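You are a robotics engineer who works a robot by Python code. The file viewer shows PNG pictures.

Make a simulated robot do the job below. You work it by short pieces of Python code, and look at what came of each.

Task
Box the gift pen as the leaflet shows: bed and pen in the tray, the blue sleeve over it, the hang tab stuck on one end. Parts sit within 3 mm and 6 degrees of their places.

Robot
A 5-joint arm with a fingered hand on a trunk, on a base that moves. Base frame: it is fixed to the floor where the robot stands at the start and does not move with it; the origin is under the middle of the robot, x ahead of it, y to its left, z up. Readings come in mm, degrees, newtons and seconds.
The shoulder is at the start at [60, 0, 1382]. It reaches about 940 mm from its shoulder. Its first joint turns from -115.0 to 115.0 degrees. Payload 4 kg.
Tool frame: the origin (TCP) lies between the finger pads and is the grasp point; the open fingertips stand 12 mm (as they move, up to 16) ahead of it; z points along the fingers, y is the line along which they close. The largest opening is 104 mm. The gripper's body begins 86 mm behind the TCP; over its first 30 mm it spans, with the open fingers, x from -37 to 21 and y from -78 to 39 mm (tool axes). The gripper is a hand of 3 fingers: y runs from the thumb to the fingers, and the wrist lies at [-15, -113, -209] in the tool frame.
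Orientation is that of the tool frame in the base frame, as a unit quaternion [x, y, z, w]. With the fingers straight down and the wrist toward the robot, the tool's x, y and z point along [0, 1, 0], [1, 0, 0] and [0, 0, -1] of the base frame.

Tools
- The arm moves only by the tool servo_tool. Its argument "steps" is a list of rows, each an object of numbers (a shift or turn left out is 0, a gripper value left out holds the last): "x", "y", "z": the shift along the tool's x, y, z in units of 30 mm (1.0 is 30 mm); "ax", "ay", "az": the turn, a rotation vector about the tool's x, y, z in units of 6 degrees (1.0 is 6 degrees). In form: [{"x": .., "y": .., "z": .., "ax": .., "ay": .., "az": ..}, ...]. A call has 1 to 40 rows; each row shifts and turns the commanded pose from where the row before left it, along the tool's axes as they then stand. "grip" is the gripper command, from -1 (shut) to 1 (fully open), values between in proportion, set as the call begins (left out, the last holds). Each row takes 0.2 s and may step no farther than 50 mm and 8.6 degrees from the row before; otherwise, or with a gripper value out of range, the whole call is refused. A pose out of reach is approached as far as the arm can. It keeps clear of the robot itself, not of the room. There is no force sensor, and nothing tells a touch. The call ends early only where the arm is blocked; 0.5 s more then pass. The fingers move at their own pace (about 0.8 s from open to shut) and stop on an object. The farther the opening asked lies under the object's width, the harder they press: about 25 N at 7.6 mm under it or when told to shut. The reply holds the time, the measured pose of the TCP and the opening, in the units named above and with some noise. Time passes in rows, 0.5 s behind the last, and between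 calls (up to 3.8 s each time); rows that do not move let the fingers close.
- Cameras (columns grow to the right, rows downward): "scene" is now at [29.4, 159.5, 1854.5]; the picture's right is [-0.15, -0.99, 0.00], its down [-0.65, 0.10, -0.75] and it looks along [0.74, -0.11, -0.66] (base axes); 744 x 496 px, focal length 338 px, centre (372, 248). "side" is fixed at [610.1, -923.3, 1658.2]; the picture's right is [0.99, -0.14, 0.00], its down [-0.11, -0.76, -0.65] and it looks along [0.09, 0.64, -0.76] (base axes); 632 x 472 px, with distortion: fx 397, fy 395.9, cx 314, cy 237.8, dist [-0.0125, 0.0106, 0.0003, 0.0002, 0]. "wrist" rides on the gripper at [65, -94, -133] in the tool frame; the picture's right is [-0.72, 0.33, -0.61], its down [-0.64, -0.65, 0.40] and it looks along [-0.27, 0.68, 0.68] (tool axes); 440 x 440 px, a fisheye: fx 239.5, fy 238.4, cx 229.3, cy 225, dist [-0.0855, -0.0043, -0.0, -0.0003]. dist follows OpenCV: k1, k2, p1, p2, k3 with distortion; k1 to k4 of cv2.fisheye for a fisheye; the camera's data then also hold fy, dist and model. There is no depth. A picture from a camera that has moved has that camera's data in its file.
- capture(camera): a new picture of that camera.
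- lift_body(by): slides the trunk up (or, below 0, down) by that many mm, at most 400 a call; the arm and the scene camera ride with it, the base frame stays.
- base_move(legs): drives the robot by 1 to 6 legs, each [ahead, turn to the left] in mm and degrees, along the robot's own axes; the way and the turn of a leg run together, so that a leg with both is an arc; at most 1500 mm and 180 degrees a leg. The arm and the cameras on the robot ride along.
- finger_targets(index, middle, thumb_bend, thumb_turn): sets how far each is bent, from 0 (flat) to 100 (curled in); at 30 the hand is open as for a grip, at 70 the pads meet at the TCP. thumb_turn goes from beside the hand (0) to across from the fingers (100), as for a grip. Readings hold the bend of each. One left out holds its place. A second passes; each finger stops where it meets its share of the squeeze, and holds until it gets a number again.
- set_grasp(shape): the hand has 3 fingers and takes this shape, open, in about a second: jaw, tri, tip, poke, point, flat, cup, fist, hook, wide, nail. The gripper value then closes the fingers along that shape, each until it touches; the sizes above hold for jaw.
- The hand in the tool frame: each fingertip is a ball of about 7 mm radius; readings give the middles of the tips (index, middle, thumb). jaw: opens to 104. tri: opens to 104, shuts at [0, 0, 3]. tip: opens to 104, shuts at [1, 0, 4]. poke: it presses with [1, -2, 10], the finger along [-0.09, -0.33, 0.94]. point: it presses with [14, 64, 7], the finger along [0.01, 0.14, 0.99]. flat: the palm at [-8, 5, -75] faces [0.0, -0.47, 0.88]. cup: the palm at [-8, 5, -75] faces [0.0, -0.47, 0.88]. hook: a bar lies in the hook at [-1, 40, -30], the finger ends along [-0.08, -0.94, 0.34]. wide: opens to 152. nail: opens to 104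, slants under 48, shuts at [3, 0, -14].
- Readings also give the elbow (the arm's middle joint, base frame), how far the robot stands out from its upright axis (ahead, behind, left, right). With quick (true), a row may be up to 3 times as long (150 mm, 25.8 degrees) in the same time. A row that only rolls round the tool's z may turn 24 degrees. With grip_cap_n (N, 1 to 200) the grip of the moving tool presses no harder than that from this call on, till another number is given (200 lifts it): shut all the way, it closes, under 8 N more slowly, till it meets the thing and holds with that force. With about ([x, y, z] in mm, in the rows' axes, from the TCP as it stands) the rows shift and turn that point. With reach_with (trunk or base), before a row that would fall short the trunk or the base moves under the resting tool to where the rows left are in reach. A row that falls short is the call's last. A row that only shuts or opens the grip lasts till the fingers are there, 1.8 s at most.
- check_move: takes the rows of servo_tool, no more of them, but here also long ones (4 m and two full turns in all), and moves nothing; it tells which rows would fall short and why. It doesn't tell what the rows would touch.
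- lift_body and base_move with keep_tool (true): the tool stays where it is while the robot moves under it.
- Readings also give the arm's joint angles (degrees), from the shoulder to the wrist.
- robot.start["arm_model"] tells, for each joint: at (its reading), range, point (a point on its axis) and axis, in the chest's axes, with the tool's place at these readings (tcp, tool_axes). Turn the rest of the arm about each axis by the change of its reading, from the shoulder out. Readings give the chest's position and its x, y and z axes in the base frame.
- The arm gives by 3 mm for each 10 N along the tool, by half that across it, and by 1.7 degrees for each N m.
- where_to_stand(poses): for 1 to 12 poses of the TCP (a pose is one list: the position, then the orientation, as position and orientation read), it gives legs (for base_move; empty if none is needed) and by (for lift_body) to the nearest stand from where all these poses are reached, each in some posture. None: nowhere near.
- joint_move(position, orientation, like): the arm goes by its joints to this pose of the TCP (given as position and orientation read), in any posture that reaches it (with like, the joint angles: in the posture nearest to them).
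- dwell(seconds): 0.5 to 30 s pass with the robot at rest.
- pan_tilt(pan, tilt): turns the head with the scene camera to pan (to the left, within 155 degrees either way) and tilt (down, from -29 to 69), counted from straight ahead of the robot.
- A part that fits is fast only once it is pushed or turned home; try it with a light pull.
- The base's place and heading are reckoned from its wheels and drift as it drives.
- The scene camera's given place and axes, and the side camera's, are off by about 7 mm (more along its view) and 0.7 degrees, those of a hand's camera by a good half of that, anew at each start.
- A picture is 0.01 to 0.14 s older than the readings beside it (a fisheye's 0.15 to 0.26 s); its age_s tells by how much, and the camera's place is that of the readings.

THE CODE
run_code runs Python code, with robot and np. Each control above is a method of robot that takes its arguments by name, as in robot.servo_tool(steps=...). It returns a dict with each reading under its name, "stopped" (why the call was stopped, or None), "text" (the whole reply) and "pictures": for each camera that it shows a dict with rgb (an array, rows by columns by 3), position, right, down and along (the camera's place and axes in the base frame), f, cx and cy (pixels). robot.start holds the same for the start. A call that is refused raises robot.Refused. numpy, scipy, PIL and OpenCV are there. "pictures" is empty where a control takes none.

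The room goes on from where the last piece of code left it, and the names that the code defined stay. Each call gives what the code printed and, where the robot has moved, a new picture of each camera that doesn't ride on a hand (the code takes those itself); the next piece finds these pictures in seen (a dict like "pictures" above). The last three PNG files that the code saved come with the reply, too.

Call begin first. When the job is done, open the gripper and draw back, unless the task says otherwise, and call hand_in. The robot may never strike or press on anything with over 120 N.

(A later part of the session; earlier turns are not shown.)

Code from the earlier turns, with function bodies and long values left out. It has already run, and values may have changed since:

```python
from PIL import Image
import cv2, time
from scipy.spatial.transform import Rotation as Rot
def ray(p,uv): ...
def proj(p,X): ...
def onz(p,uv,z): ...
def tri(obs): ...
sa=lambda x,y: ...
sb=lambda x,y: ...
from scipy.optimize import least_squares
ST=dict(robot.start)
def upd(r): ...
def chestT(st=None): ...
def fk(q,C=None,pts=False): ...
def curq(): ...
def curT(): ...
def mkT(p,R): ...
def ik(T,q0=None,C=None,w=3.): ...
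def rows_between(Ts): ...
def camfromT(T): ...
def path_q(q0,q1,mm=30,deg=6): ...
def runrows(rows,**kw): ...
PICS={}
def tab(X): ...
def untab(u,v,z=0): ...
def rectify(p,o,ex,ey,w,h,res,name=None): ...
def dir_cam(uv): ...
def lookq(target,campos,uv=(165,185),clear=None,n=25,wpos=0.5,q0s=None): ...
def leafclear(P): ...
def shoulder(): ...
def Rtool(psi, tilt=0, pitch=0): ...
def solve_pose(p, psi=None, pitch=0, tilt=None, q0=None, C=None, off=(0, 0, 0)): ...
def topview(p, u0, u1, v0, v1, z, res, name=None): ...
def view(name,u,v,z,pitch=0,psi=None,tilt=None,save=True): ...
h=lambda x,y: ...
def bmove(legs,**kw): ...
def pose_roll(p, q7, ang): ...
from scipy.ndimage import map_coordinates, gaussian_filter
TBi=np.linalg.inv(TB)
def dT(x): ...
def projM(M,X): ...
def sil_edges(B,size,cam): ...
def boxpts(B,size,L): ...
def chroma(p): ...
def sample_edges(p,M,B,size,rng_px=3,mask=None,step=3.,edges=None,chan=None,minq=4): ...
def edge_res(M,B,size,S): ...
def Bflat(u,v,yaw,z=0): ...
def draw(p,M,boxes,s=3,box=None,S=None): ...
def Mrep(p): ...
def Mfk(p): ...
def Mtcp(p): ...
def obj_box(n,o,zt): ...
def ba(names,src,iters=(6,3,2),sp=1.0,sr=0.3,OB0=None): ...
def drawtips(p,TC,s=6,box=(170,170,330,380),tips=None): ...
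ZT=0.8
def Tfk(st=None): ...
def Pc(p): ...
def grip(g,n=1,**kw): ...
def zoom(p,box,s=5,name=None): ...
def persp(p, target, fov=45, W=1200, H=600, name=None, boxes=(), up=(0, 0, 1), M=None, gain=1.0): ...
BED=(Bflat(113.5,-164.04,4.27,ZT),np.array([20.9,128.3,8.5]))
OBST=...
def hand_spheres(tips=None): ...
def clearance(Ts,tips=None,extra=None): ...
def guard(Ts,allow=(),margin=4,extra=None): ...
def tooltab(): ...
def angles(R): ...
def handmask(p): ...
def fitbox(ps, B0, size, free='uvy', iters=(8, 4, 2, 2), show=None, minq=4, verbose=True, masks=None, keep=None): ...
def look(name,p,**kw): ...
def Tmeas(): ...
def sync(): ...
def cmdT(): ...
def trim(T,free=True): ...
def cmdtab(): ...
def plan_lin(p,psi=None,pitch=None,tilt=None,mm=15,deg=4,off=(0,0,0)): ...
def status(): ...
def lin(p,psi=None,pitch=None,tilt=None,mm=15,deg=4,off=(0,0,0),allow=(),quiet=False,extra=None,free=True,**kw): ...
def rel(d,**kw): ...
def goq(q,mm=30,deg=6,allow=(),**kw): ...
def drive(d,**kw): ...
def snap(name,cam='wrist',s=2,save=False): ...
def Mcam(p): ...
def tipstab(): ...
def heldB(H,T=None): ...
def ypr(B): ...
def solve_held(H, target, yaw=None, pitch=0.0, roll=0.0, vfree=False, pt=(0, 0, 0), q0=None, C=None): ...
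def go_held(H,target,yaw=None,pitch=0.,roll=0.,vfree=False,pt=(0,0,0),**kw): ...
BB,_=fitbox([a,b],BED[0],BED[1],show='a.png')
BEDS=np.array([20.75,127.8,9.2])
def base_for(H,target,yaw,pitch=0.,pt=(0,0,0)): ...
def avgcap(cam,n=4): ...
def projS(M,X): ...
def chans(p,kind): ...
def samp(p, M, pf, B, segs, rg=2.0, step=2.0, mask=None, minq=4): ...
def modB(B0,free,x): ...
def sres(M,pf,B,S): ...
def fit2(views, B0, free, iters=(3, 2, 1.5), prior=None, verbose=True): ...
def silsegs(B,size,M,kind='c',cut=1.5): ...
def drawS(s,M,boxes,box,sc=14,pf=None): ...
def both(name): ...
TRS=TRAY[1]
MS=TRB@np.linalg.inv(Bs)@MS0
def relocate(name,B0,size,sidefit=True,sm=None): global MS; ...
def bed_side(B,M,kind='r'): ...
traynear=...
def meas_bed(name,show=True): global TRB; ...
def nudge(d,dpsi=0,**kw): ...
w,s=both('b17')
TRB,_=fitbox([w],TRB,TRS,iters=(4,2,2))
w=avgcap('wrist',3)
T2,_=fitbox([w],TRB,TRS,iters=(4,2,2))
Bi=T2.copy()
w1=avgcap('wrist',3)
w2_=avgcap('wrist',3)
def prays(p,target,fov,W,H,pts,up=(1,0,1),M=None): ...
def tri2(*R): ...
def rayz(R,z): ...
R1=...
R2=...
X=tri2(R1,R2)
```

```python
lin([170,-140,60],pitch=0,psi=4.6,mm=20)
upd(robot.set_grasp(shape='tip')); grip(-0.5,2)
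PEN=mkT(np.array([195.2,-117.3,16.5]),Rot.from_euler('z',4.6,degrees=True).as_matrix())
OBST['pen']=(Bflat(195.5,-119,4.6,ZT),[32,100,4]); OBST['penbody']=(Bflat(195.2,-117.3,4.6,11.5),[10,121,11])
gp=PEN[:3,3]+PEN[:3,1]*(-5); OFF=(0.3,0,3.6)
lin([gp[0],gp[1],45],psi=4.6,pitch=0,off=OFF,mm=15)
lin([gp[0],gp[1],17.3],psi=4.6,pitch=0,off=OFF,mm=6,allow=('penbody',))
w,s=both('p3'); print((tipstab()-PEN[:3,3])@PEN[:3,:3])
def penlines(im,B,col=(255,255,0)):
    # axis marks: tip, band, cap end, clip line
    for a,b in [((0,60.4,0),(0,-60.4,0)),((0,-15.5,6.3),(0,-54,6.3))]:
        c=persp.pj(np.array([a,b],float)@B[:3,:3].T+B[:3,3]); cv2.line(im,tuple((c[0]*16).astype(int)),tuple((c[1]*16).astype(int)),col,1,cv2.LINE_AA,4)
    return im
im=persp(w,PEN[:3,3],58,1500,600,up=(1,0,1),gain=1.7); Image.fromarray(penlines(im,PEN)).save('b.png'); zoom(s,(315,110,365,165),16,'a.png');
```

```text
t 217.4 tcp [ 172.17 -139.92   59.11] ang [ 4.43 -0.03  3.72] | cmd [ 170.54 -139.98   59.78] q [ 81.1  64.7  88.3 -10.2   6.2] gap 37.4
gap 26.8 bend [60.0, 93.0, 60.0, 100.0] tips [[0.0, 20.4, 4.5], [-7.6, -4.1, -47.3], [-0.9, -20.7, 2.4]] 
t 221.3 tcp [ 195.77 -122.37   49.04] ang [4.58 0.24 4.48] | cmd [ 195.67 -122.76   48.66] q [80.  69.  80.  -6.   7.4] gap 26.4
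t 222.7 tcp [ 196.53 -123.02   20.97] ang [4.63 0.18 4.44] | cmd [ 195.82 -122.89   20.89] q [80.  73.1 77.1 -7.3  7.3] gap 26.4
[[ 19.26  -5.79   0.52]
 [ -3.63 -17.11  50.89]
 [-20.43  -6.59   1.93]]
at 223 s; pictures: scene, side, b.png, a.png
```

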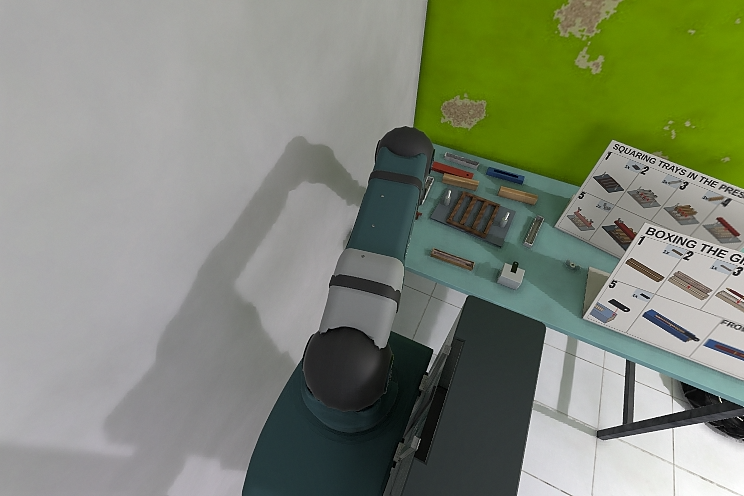

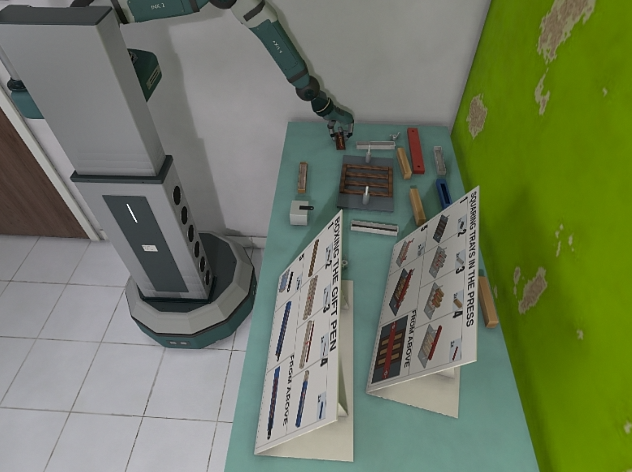

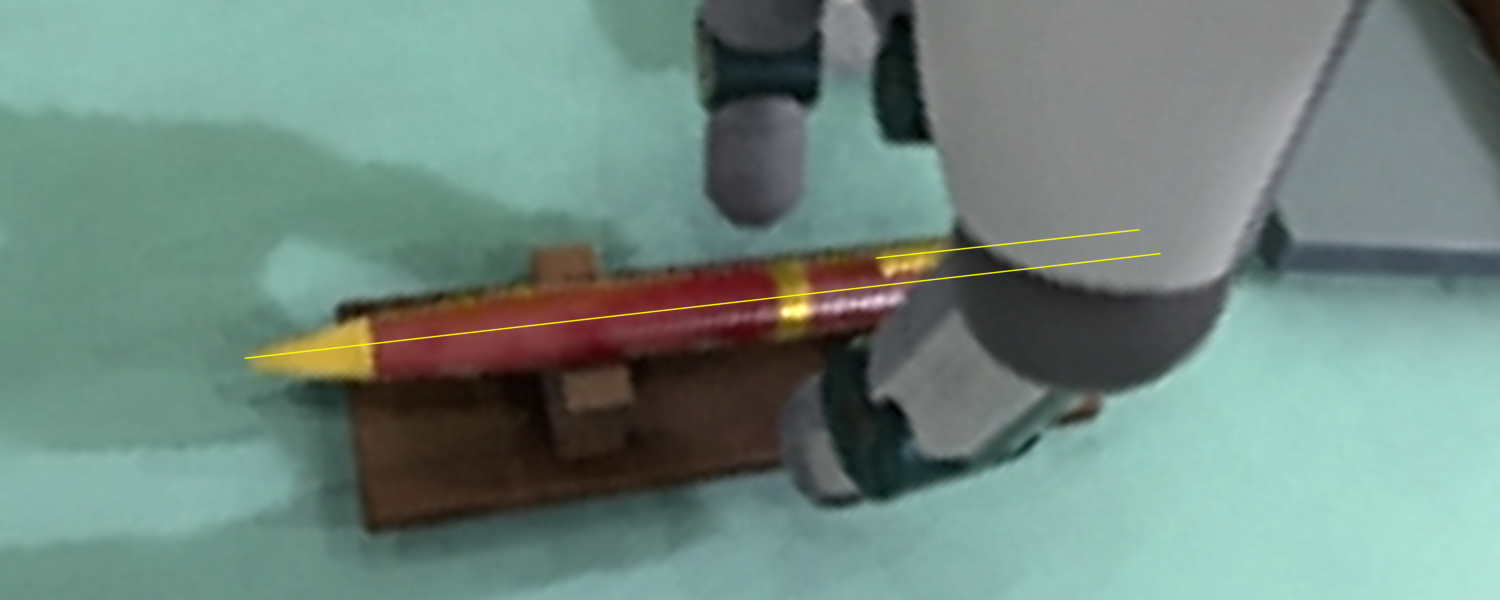

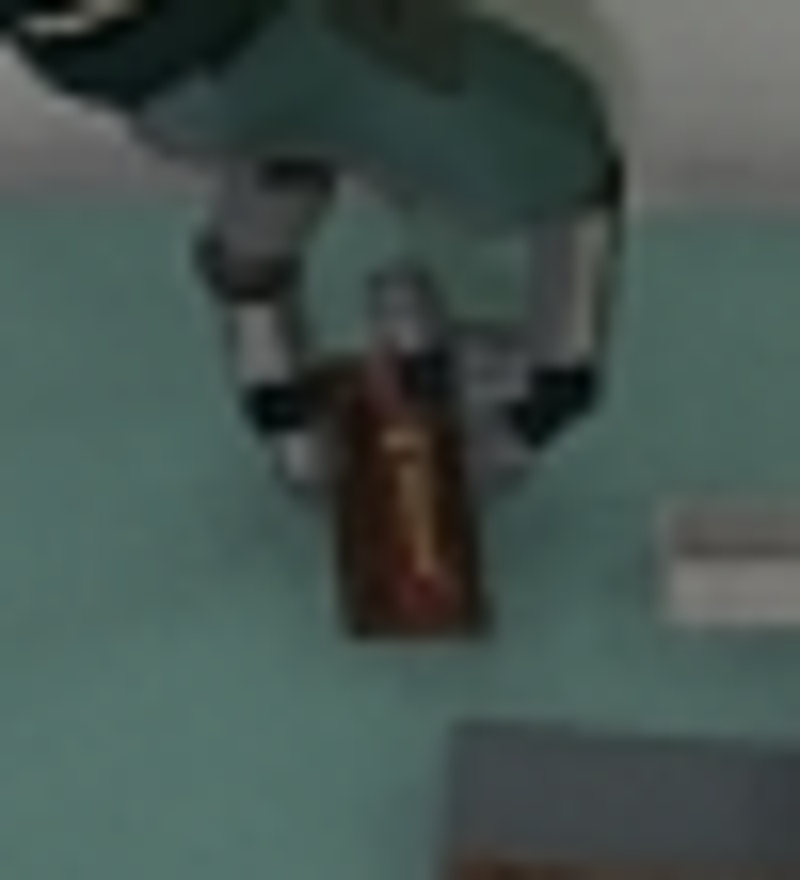

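```python
rel([-0.2,0,-1.0],mm=2,allow=('penbody',))
grip(-1,1,grip_cap_n=5); w,s=both('p4'); print(ST['finger_gap'],(tipstab()-PEN[:3,3])@PEN[:3,:3])
im1=penlines(persp(w,PEN[:3,3],58,1500,400,up=(1,0,1),gain=1.7),PEN)
HP=np.linalg.inv(TBi@w['Tm'])@PEN; del OBST['penbody']
rel([0,0,25],mm=4)
w,s=both('p5'); Bp=heldB(HP,TBi@w['Tm']); print(ST['finger_gap'],ST['fingertips'])
im2=penlines(persp(w,Bp[:3,3],58,1500,400,up=(1,0,1),gain=1.7),Bp)
Image.fromarray(np.concatenate([im1,im2],0)).save('b.png'); zoom(s,(315,105,365,160),16,'a.png');
```

```text
t 223.7 tcp [ 195.99 -122.77   18.53] ang [4.6  0.24 4.44] | cmd [ 195.7  -122.87   19.62] q [80.  73.4 76.9 -7.3  7.3] gap 26.4
gap 3.6 bend [67.0, 95.0, 68.0, 100.0] tips [[0.7, 8.9, 3.8], [-8.5, -4.0, -50.1], [0.2, -11.8, 2.5]] 
4.9 [[ 10.32  -4.41  -1.35]
 [ -2.8  -17.37  55.76]
 [ -9.18  -5.08  -0.34]]
t 227.3 tcp [ 195.8 -123.1   44.7] ang [4.6  0.12 4.45] | cmd [ 195.72 -122.91   44.63] q [80.  69.6 79.8 -6.5  7.3] gap 4.9
4.9 [[1.2, 8.5, 4.1], [-8.4, -2.8, -56.4], [0.2, -10.0, 3.0]]
at 228 s; pictures: scene, side, b.png, a.png
```

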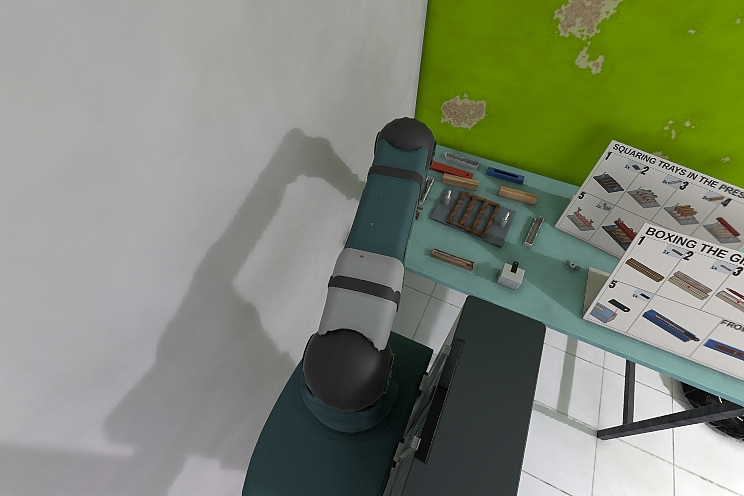

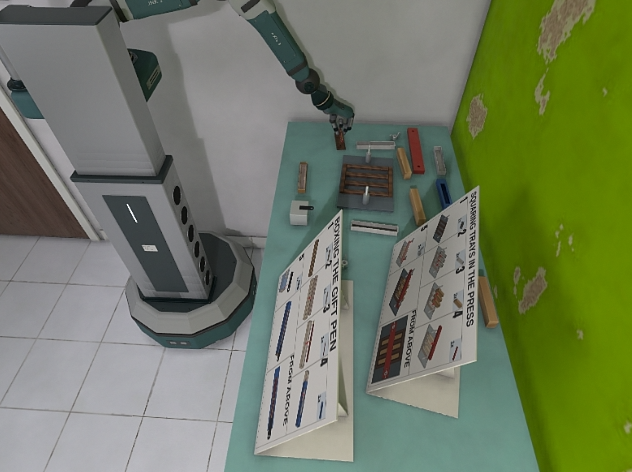

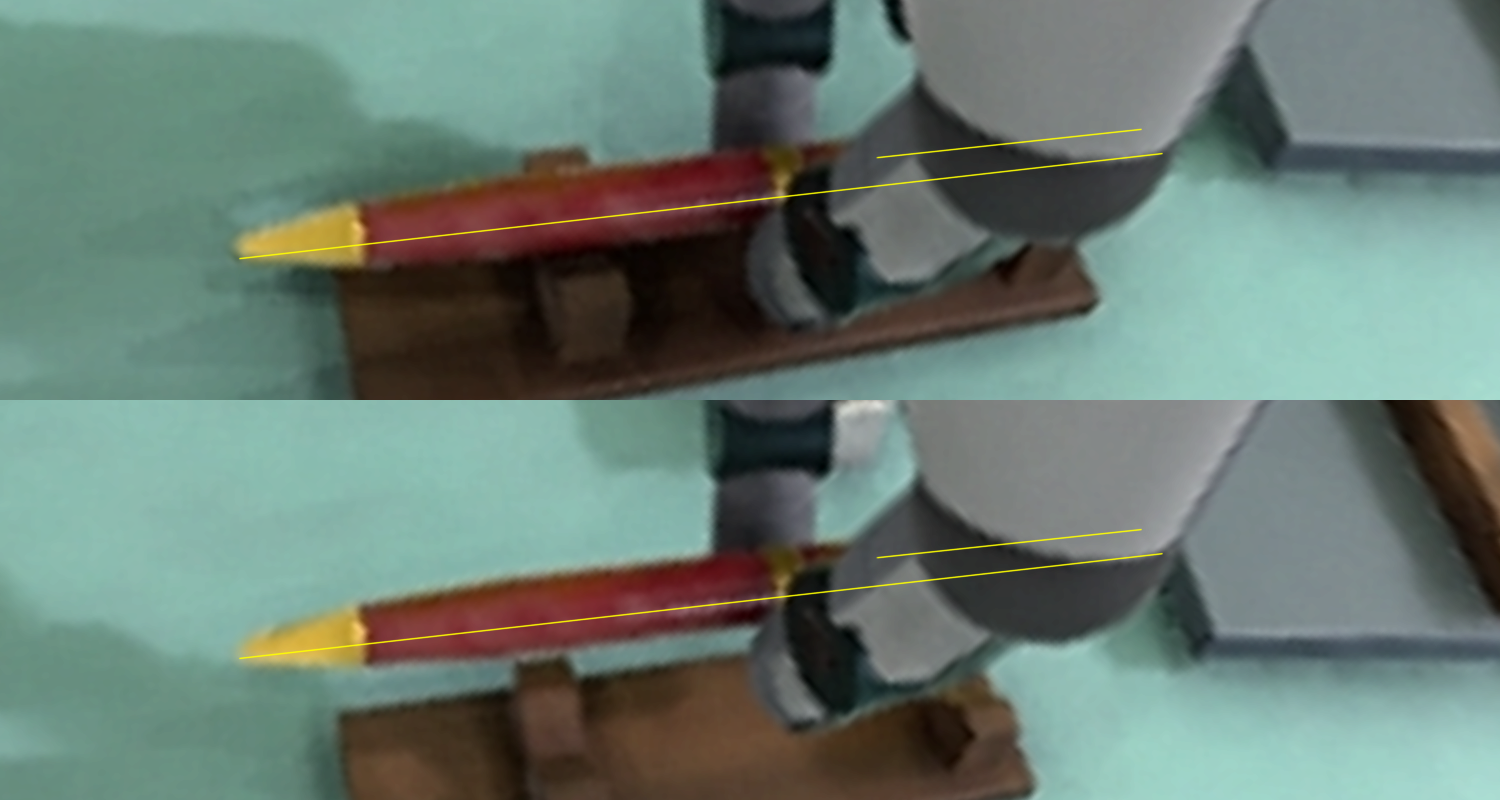

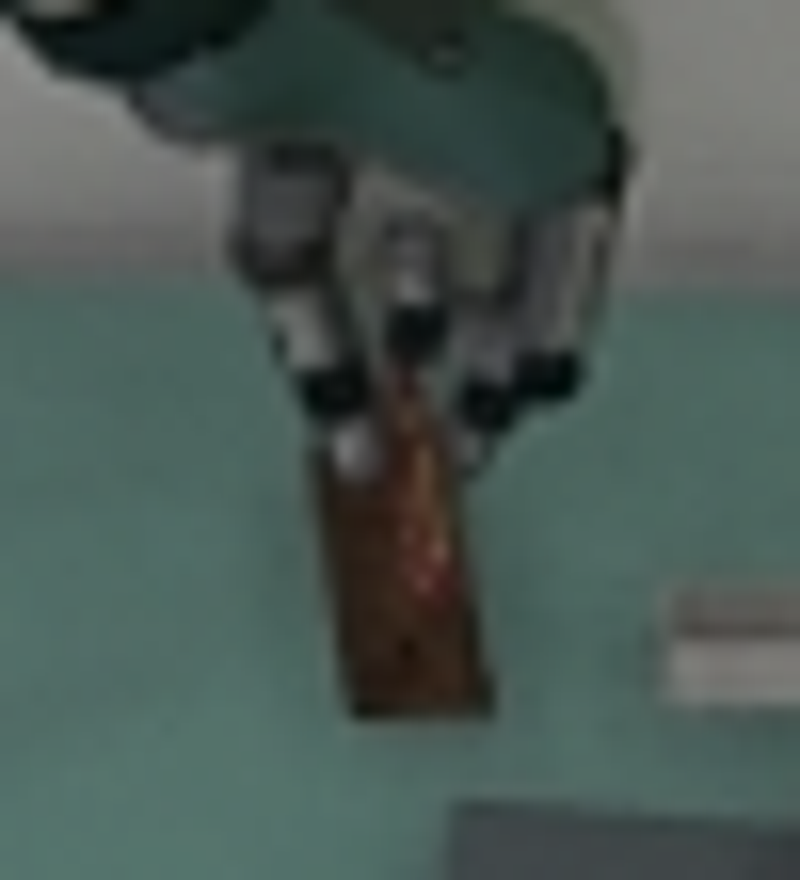

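```python
Bp2=Bp.copy(); Bp2[2,3]+=1.2; Bp2[:3,3]+=Bp[:3,1]*0.5; HP=np.linalg.inv(TBi@w['Tm'])@Bp2
rel([0,0,20],mm=8)
T=cmdtab(); a=angles(T[:3,:3]); lin([140,-140,65],tilt=a[2],pitch=0,mm=12)
d=base_for(HP,[75,-324,30],1.0,pitch=9.); print(d)
drive(float(d))
go_held(HP,[125,-324,45],yaw=1.0,pitch=None,mm=10)
w,s,TRB=relocate('p6',TRB,TRS); Bp=heldB(HP,TBi@w['Tm']); print(Bp[:3,3],ypr(Bp),ST['finger_gap'])
im=penlines(persp(w,(100,-320,25),65,1500,800,up=(1,0,1),gain=1.5,boxes=[(TRB,TRS)]),Bp); Image.fromarray(im).save('b.png')
def penside(s,B,box,sc=20):
    im=zoom(s,box,sc).copy(); im=np.clip(im*1.5,0,255).astype(np.uint8); im2=im.copy()
    for a,b in [((0,60.4,0),(0,-60.4,0)),((0,-15.5,6.3),(0,-54,6.3))]:
        c=(projS(MS,np.array([a,b],float)@B[:3,:3].T+B[:3,3])-box[:2]+.5)*sc-.5; cv2.line(im2,tuple((c[0]*16).astype(int)),tuple((c[1]*16).astype(int)),(255,255,0),1,cv2.LINE_AA,4)
    return np.concatenate([im,im2],1)
Image.fromarray(penside(s,Bp,(300,145,335,195))).save('a.png')
```

```text
t 228.8 tcp [ 194.98 -122.65   63.69] ang [4.63 0.12 4.45] | cmd [ 195.57 -122.86   64.44] q [80.  66.7 81.8 -5.6  7.3] gap 4.9
t 230.2 tcp [ 139.8  -140.27   64.73] ang [4.03 0.02 4.33] | cmd [ 139.96 -140.05   64.95] q [ 80.7  61.2  96.4 -14.8   7.2] gap 4.9
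-270.0504271517443
base tab [-446.23 -602.09] hd 90.25 shoulder [-448.15 -541.02  454.22] tcp [ 142.73 -422.98   65.7 ]
held -> [ 125. -324.   45.] [ 1.    8.46 -0.  ]
t 235.4 tcp [ 126.36 -330.78   46.25] ang [ 0.92 -0.08 12.98] | cmd [ 126.15 -330.46   45.88] q [ 72.7  65.   94.2 -18.2  20.9] gap 4.0
fit [  74.88 -322.46    0.8 ] yaw,pitch,roll [1.11 0.   0.  ] size [ 24.  134.3  15.1] n 160 med|e| 0.21
fit [  74.52 -324.45    0.8 ] ypr [1.14 0.   0.  ]
     [(0, 3, -0.17), (1, 6, 0.02), (2, 37, 0.07), (3, 6, -0.03), (4, 37, -0.05), (5, 3, 0.25)]
[ 125.25 -323.95   45.68] [ 0.99  8.53 -0.26] 4.0
at 236 s; pictures: scene, side, b.png, a.png
```

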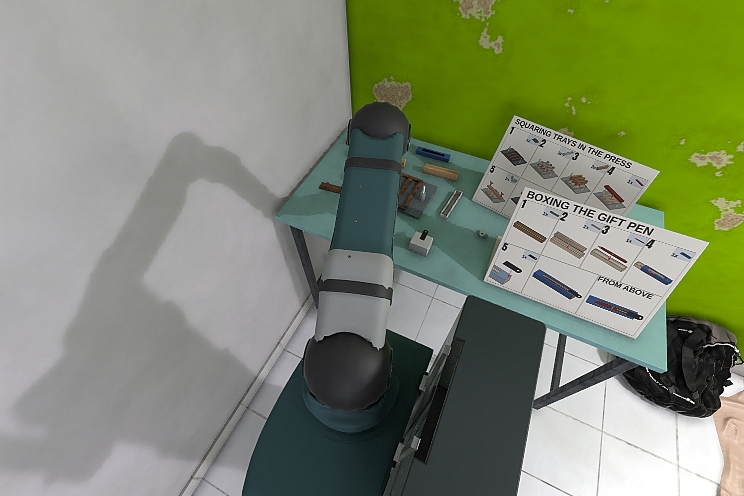

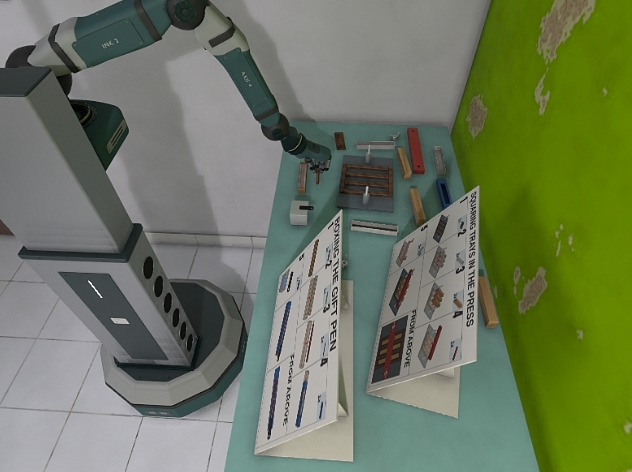

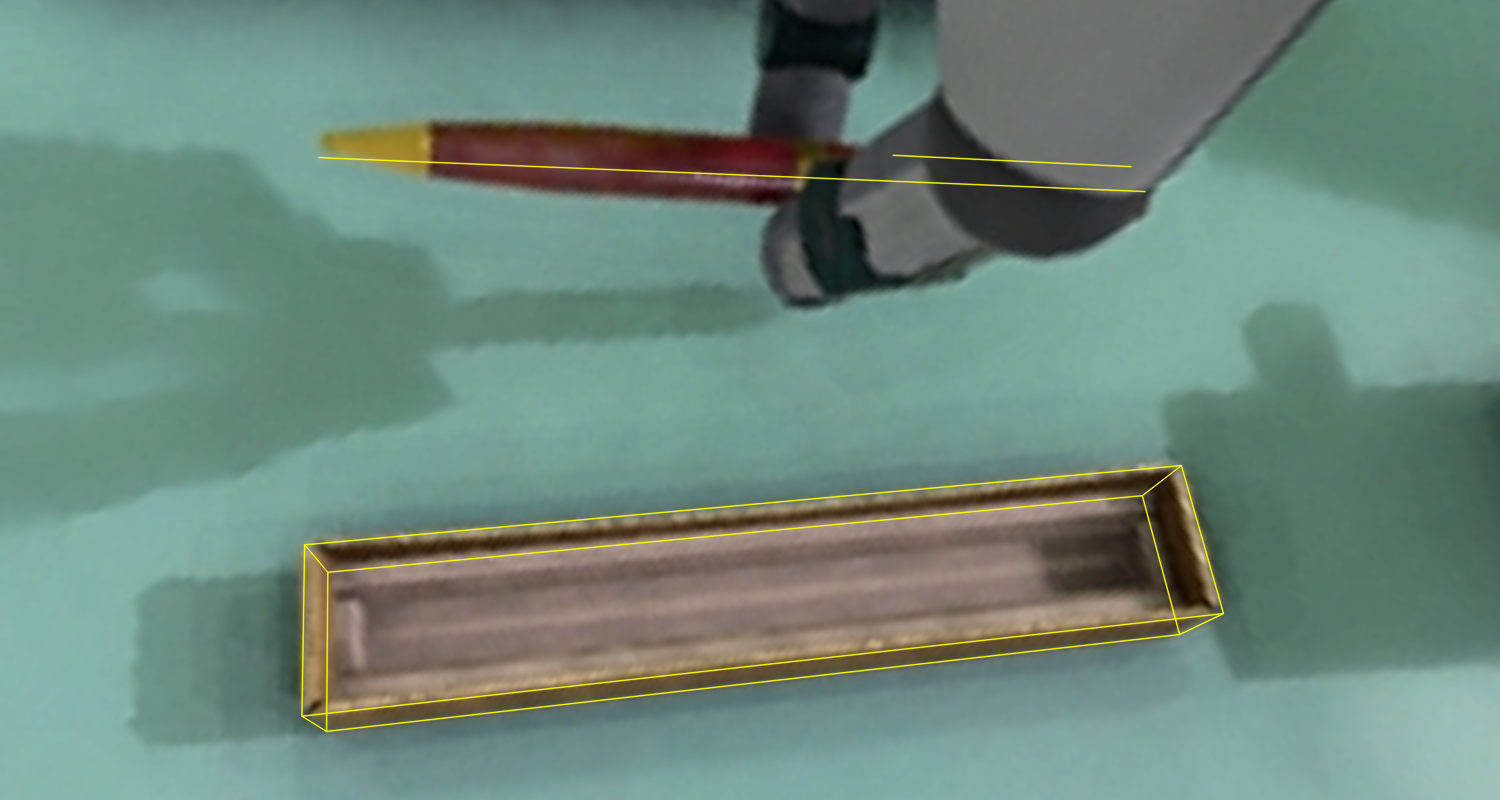

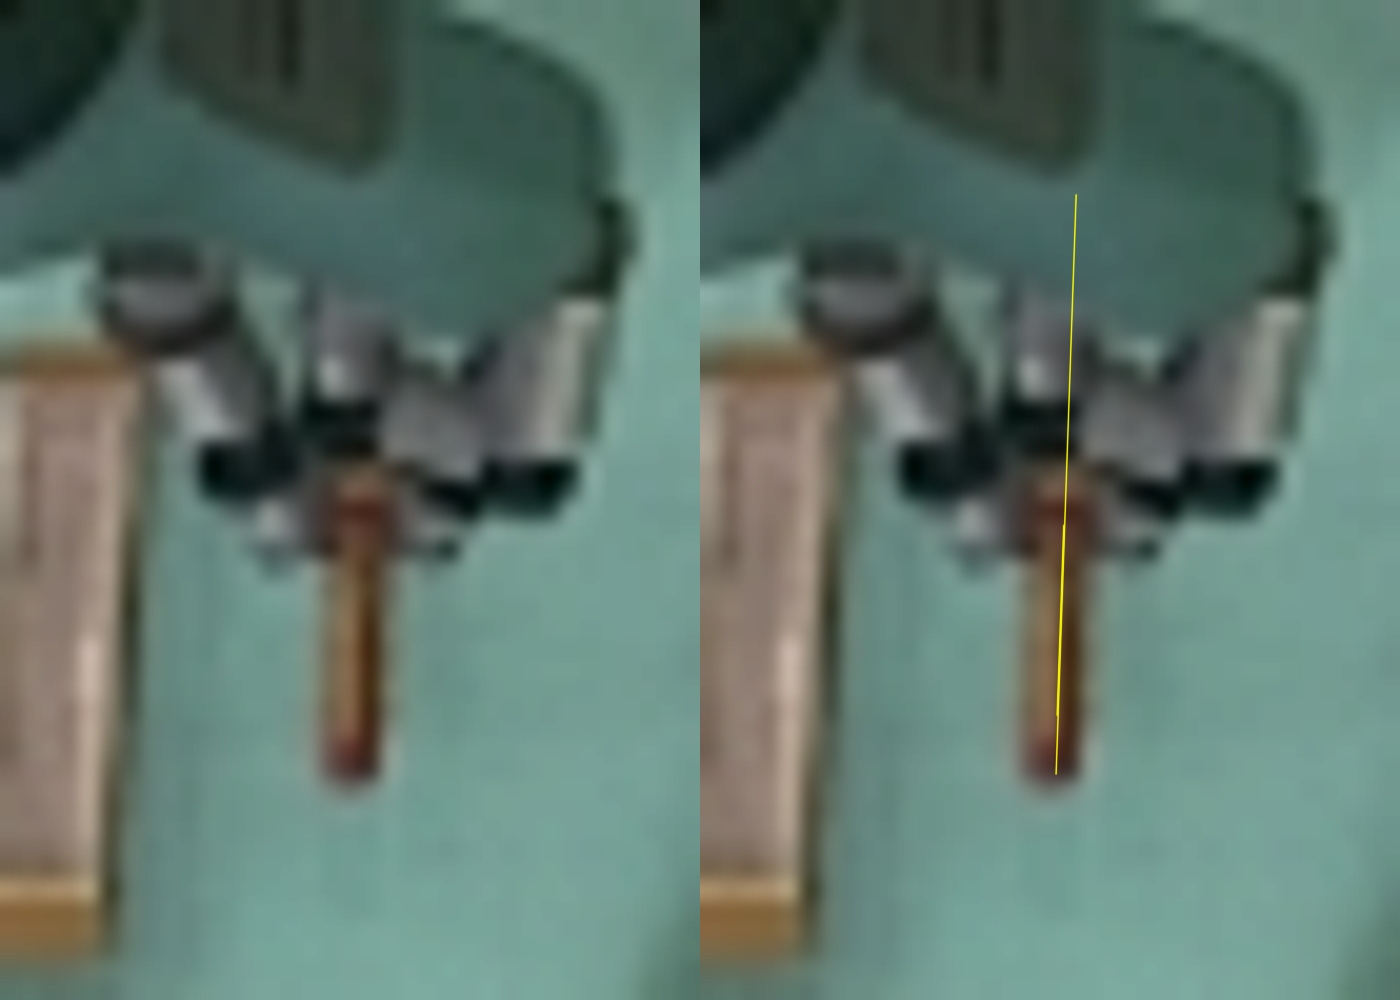

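```python
def pen_mid(p,M,pf,B,ys,kind='c',half=9.):
    ch=chans(p,'c')[...,0]; out=[]
    for y in ys:
        L=np.array([[0,y,0.]]); W=lambda L:L@B[:3,:3].T+B[:3,3]; uv=pf(M,W(L))[0]; t=pf(M,W(L+[0,.2,0]))[0]-uv; t/=np.linalg.norm(t); n=np.array([-t[1],t[0]])
        sc=(240 if pf is projM else 397)/np.linalg.norm(W(L)[0]-M[:3,3]); R=half*sc+1.5; o=np.arange(-R,R,0.1)
        pts=uv+o[:,None,None]*n+np.array([-.7,0,.7])[None,:,None]*t; pr=map_coordinates(ch,[pts[...,1],pts[...,0]],order=1).mean(1)
        mn=np.percentile(pr,10); e=[]
        for side in(0,1):
            q=pr if side==0 else pr[::-1]; oo=o if side==0 else o[::-1]; bg=q[:10].mean(); th=bg-min(0.5*(bg-mn),22); e.append(oo[np.argmax(q<th)])
        out.append(np.r_[L[0],uv+n*np.mean(e),n,abs(e[1]-e[0])/sc])
    return np.array(out)
def fit_pen(w,s,B0,wy=np.arange(6,56,3.),sy=np.arange(-56,-18,4.),free='uzyp',prior=(3,3,2,3)):
    B=B0
    for it in range(2):
        Sw=pen_mid(w,Mcam(w),projM,B,wy); Ss=pen_mid(s,MS,projS,B,sy) if len(sy) else None
        def f(x):
            Bx=modB(B0,free,x); r=[sres(Mcam(w),projM,Bx,Sw)/.25,x/np.array(prior)]
            if Ss is not None: r.append(sres(MS,projS,Bx,Ss)/.15)
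            return np.concatenate(r)
        x=least_squares(f,np.zeros(len(free)),loss='soft_l1').x; B=modB(B0,free,x)
    print('pen',B[:3,3],ypr(B),'widths',Sw[:,7].round(1)); return B
Bq=fit_pen(w,s,Bp)
def along(R,B):
    o,d=R; out=[]
    for dd in d:
        A=np.c_[B[:3,1],-dd]; t=np.linalg.lstsq(A,o-B[:3,3],rcond=None)[0]; out.append(t[0])
    return np.array(out)
print(along(prays(w,(100,-320,25),65,1500,800,[(319,141),(431,149),(800,171)]),Bq))
g=rayz(prays(w,(100,-320,25),65,1500,800,[(364,636),(1137,560),(700,572),(706,645)]),ZT+10.2); print((g-TRB[:3,3])@TRB[:3,:3])
g=rayz(prays(PICS['b17'],(75,-325,10),50,1500,400,[(303,232),(1188,175)]),ZT+10.2); print(g)
im=penlines(persp(w,(100,-320,25),65,1500,800,up=(1,0,1),gain=1.5),Bq)
im2=topview(Pc(w),55,95,-400,-245,ZT+10.2,9.6); Image.fromarray(np.clip(im2*1.8,0,255).astype(np.uint8)).save('c.png')
Image.fromarray(im[:350]).save('b.png');Image.fromarray(penside(s,Bq,(305,160,330,195))).save('a.png')
```

```text
pen [ 124.89 -323.95   47.23] [ 0.38  9.58 -0.26] widths [9.4 9.3 9.1 9.  9.1 9.2 9.4 9.  9.1 9.  8.6 8.2 7.7 7.3 6.4 5.3 4.4]
[59.87 46.43 -3.54]
[[ -0.91  59.86  10.2 ]
 [ -1.41 -58.18  10.2 ]
 [  3.59  10.88  10.2 ]
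 [ -7.44  11.24  10.2 ]]
[[  73.22 -265.06   11.  ]
 [  75.54 -385.85   11.  ]]
at 236 s; pictures: c.png, b.png, a.png
```

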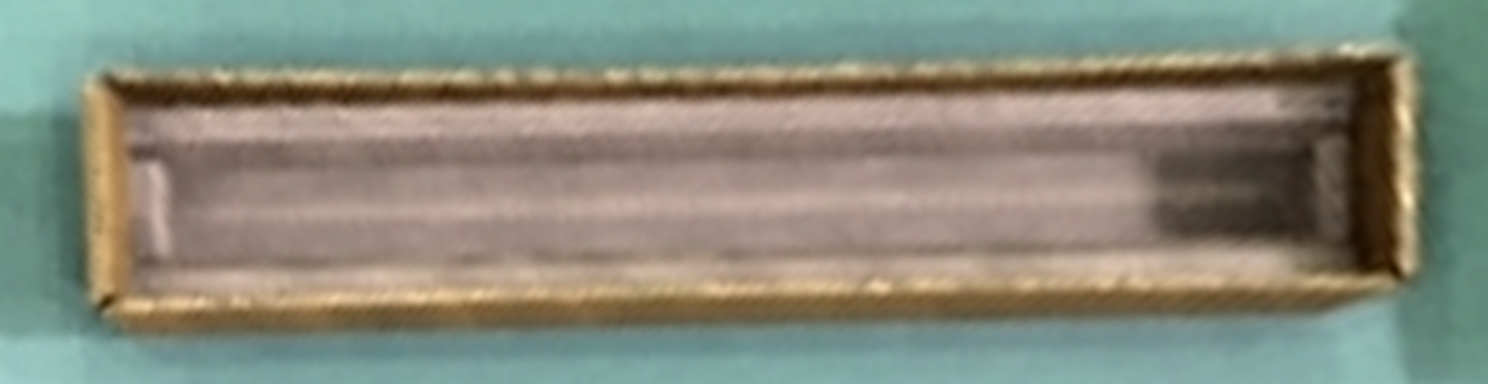

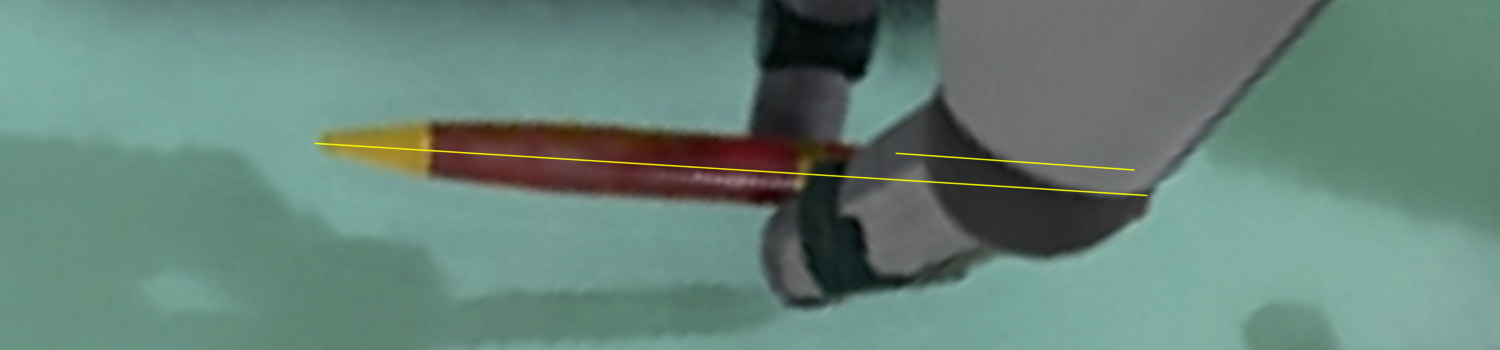

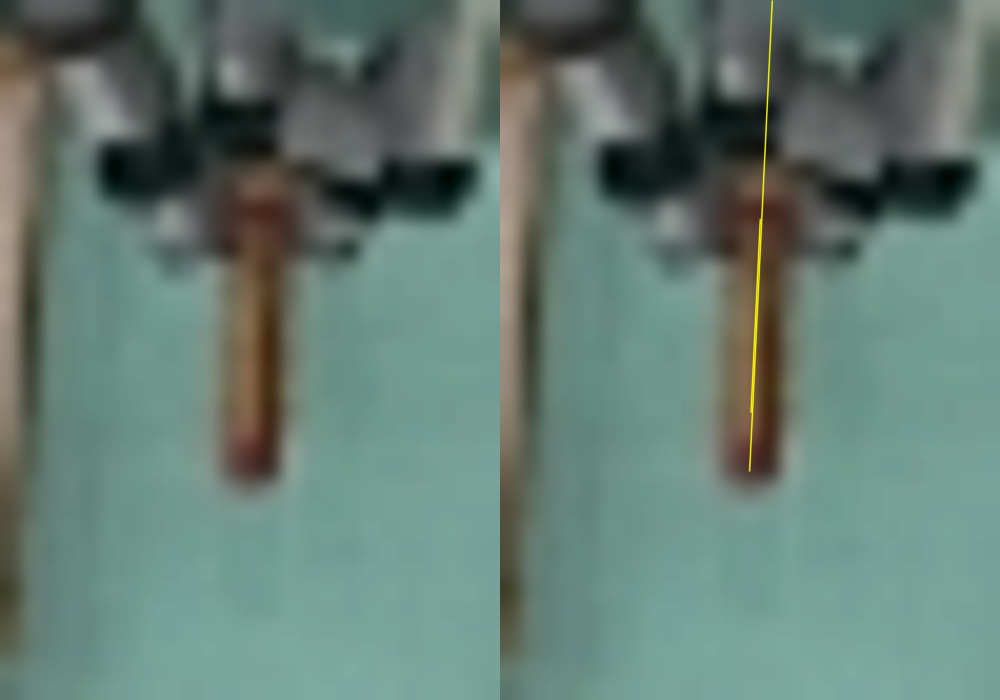

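```python
Bq2=Bq.copy(); Bq2[:3,3]+=Bq[:3,1]*(-0.55); HP=np.linalg.inv(TBi@w['Tm'])@Bq2   # tip at +60.4, cap end near -57.8
PC=(0,1.3,0); ty=ypr(TRB)[0]
d=base_for(HP,[TRB[0,3],TRB[1,3],26],ty,pitch=14.,pt=PC); print(d)
drive(float(d))
go_held(HP,[120,TRB[1,3],45],yaw=ty,pitch=None,pt=PC,mm=10)
w,s,TRB=relocate('p7',TRB,TRS); Bp=heldB(HP,TBi@w['Tm']); print(Bp[:3,3],ypr(Bp),ST['finger_gap'])
Bq=fit_pen(w,s,Bp)
im=penlines(persp(w,(100,-320,25),65,1500,800,up=(1,0,1),gain=1.5,boxes=[(TRB,TRS)]),Bq); Image.fromarray(im).save('b.png');Image.fromarray(penside(s,Bq,(303,160,328,195))).save('a.png')
```

```text
-49.0544582667452
base tab [-445.73 -649.32] hd 89.75 shoulder [-448.6  -589.24  454.92] tcp [ 126.39 -379.65   45.3 ]
held -> [ 120.02 -323.72   44.72] [ 1.11 12.56  0.  ]
t 239.3 tcp [ 120.09 -329.14   43.2 ] ang [ 1.76  0.29 15.86] | cmd [ 120.74 -329.19   43.34] q [ 68.3  66.6  91.4 -17.5  25.5] gap 4.0
fit [  74.86 -322.46    0.8 ] yaw,pitch,roll [1.07 0.   0.  ] size [ 24.  134.3  15.1] n 160 med|e| 0.18
fit [  74.96 -322.42    0.8 ] ypr [1.15 0.   0.  ]
     [(0, 3, -0.17), (1, 6, 0.01), (2, 37, 0.06), (3, 4, -0.03), (4, 37, -0.05), (5, 1, 1.29)]
[ 119.02 -323.41   45.18] [ 1.09 12.49  0.09] 4.0
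pen [ 119.18 -323.41   44.9 ] [ 1.3  12.89  0.09] widths [9.4 9.1 9.4 9.2 9.2 9.4 9.6 9.3 9.3 9.3 8.7 8.4 7.8 7.3 6.6 5.5 4.5]
at 240 s; pictures: scene, side, b.png, a.png
```

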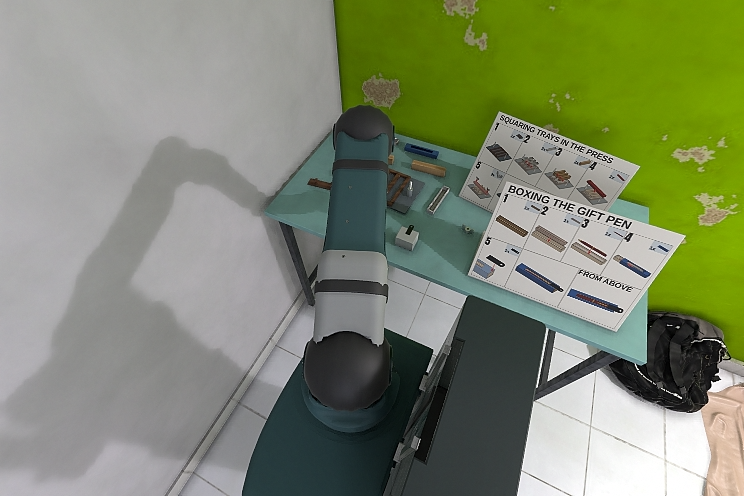

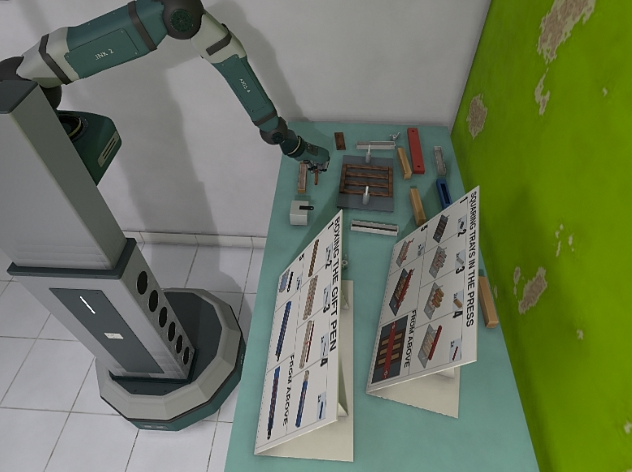

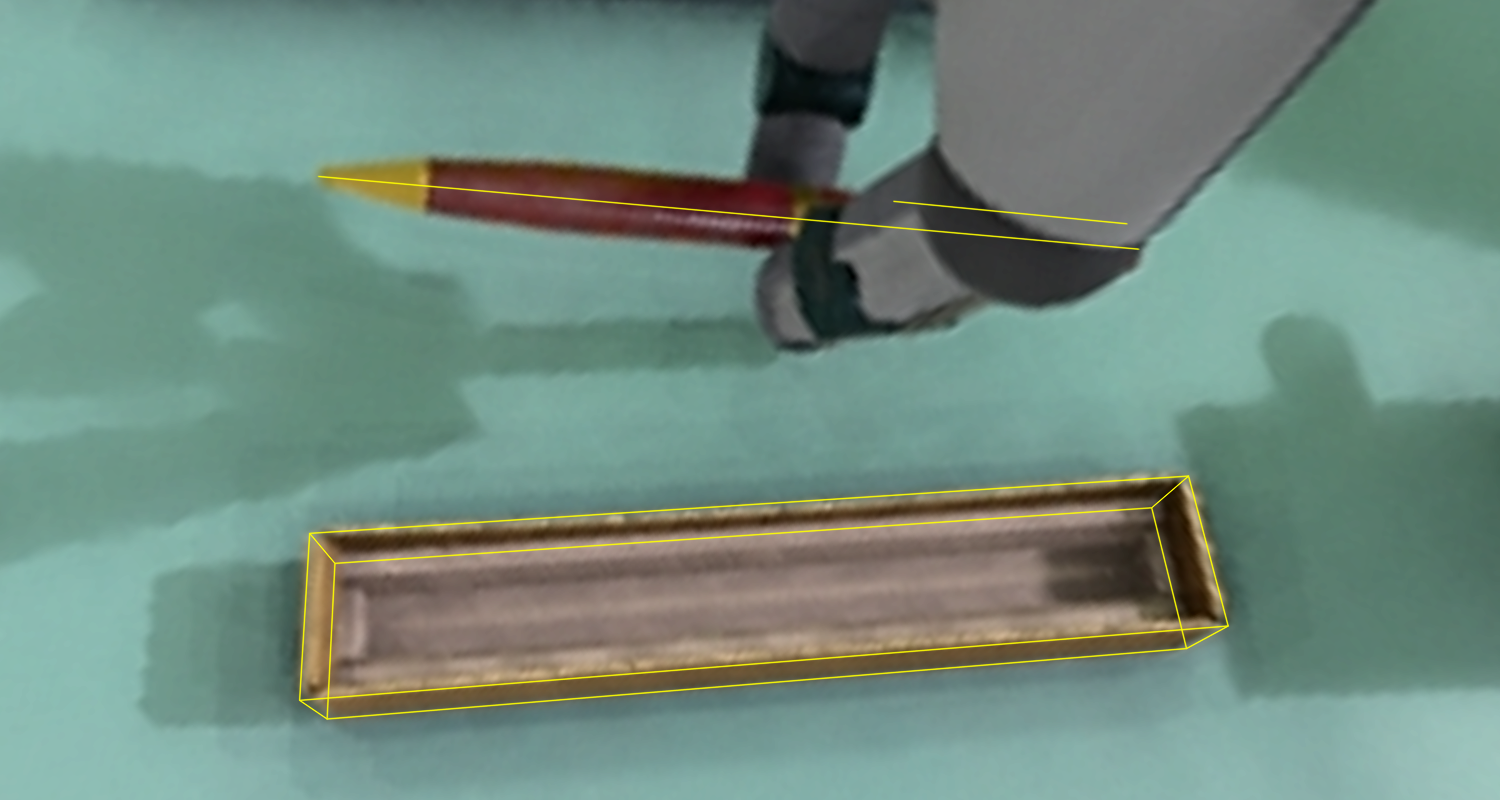

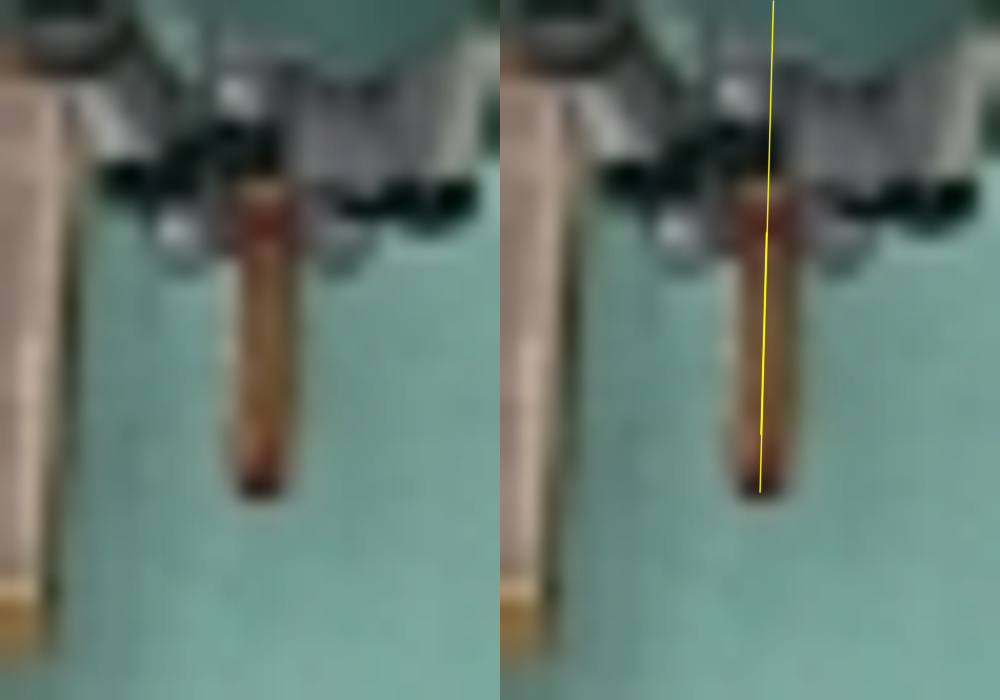

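```python
HP=np.linalg.inv(TBi@w['Tm'])@Bq; ty=1.1; OBST['tray']=(TRB,TRS)
go_held(HP,[TRB[0,3],TRB[1,3]+0.3,44],yaw=ty,pitch=None,pt=PC,mm=10)
go_held(HP,[TRB[0,3],TRB[1,3]+0.3,31],yaw=ty,pitch=None,pt=PC,mm=4,allow=('tray',))
def meas_pen(name):
    w,s=both(name); Bp=heldB(HP,TBi@w['Tm']); T1=fit2([(w,Mcam(w),projM,traynear[:3],handmask(w),.2)],TRB,'uvy')
    print('model',Bp[:3,3],ypr(Bp),'tips in tray',(tipstab()-T1[:3,3])@T1[:3,:3])
    print('pen ends in tray',(np.array([[0,60.4,0],[0,-57.8,0]])@Bp[:3,:3].T+Bp[:3,3]-T1[:3,3])@T1[:3,:3])
    Image.fromarray(penlines(persp(w,(75,-320,20),62,1500,550,up=(1,0,1),gain=1.6),Bp)).save('b.png');Image.fromarray(penside(s,Bp,(288,158,316,198))).save('a.png')
    return w,s,T1,Bp
w,s,T1,Bp=meas_pen('p8')
```

```text
held -> [  74.89 -323.42   43.67] [ 1.1  14.58  0.  ]
t 241.2 tcp [  76.77 -329.63   42.41] ang [ 1.55  0.19 17.46] | cmd [  76.3  -329.15   42.5 ] q [ 66.9  64.  100.7 -24.9  27.7] gap 4.2
held -> [  74.89 -323.42   30.67] [ 1.1  14.56  0.  ]
t 242.3 tcp [  76.67 -327.44   28.75] ang [ 1.63 -0.12 17.61] | cmd [  76.22 -328.55   29.35] q [ 66.7  66.3  99.2 -26.   27.8] gap 4.2
fit [  74.22 -321.87    0.8 ] ypr [1.19 0.   0.  ]
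     [(0, 44, -0.01), (2, 8, 0.01)]
model [  75.71 -321.9    30.58] [ 1.26 14.63 -0.26] tips in tray [[ 11.06  -3.13  25.13]
 [ -0.25 -31.06  81.  ]
 [ -8.34  -4.14  26.81]]
pen ends in tray [[  1.42  58.38  45.04]
 [  1.55 -55.98  15.18]]
at 243 s; pictures: scene, side, b.png, a.png
```

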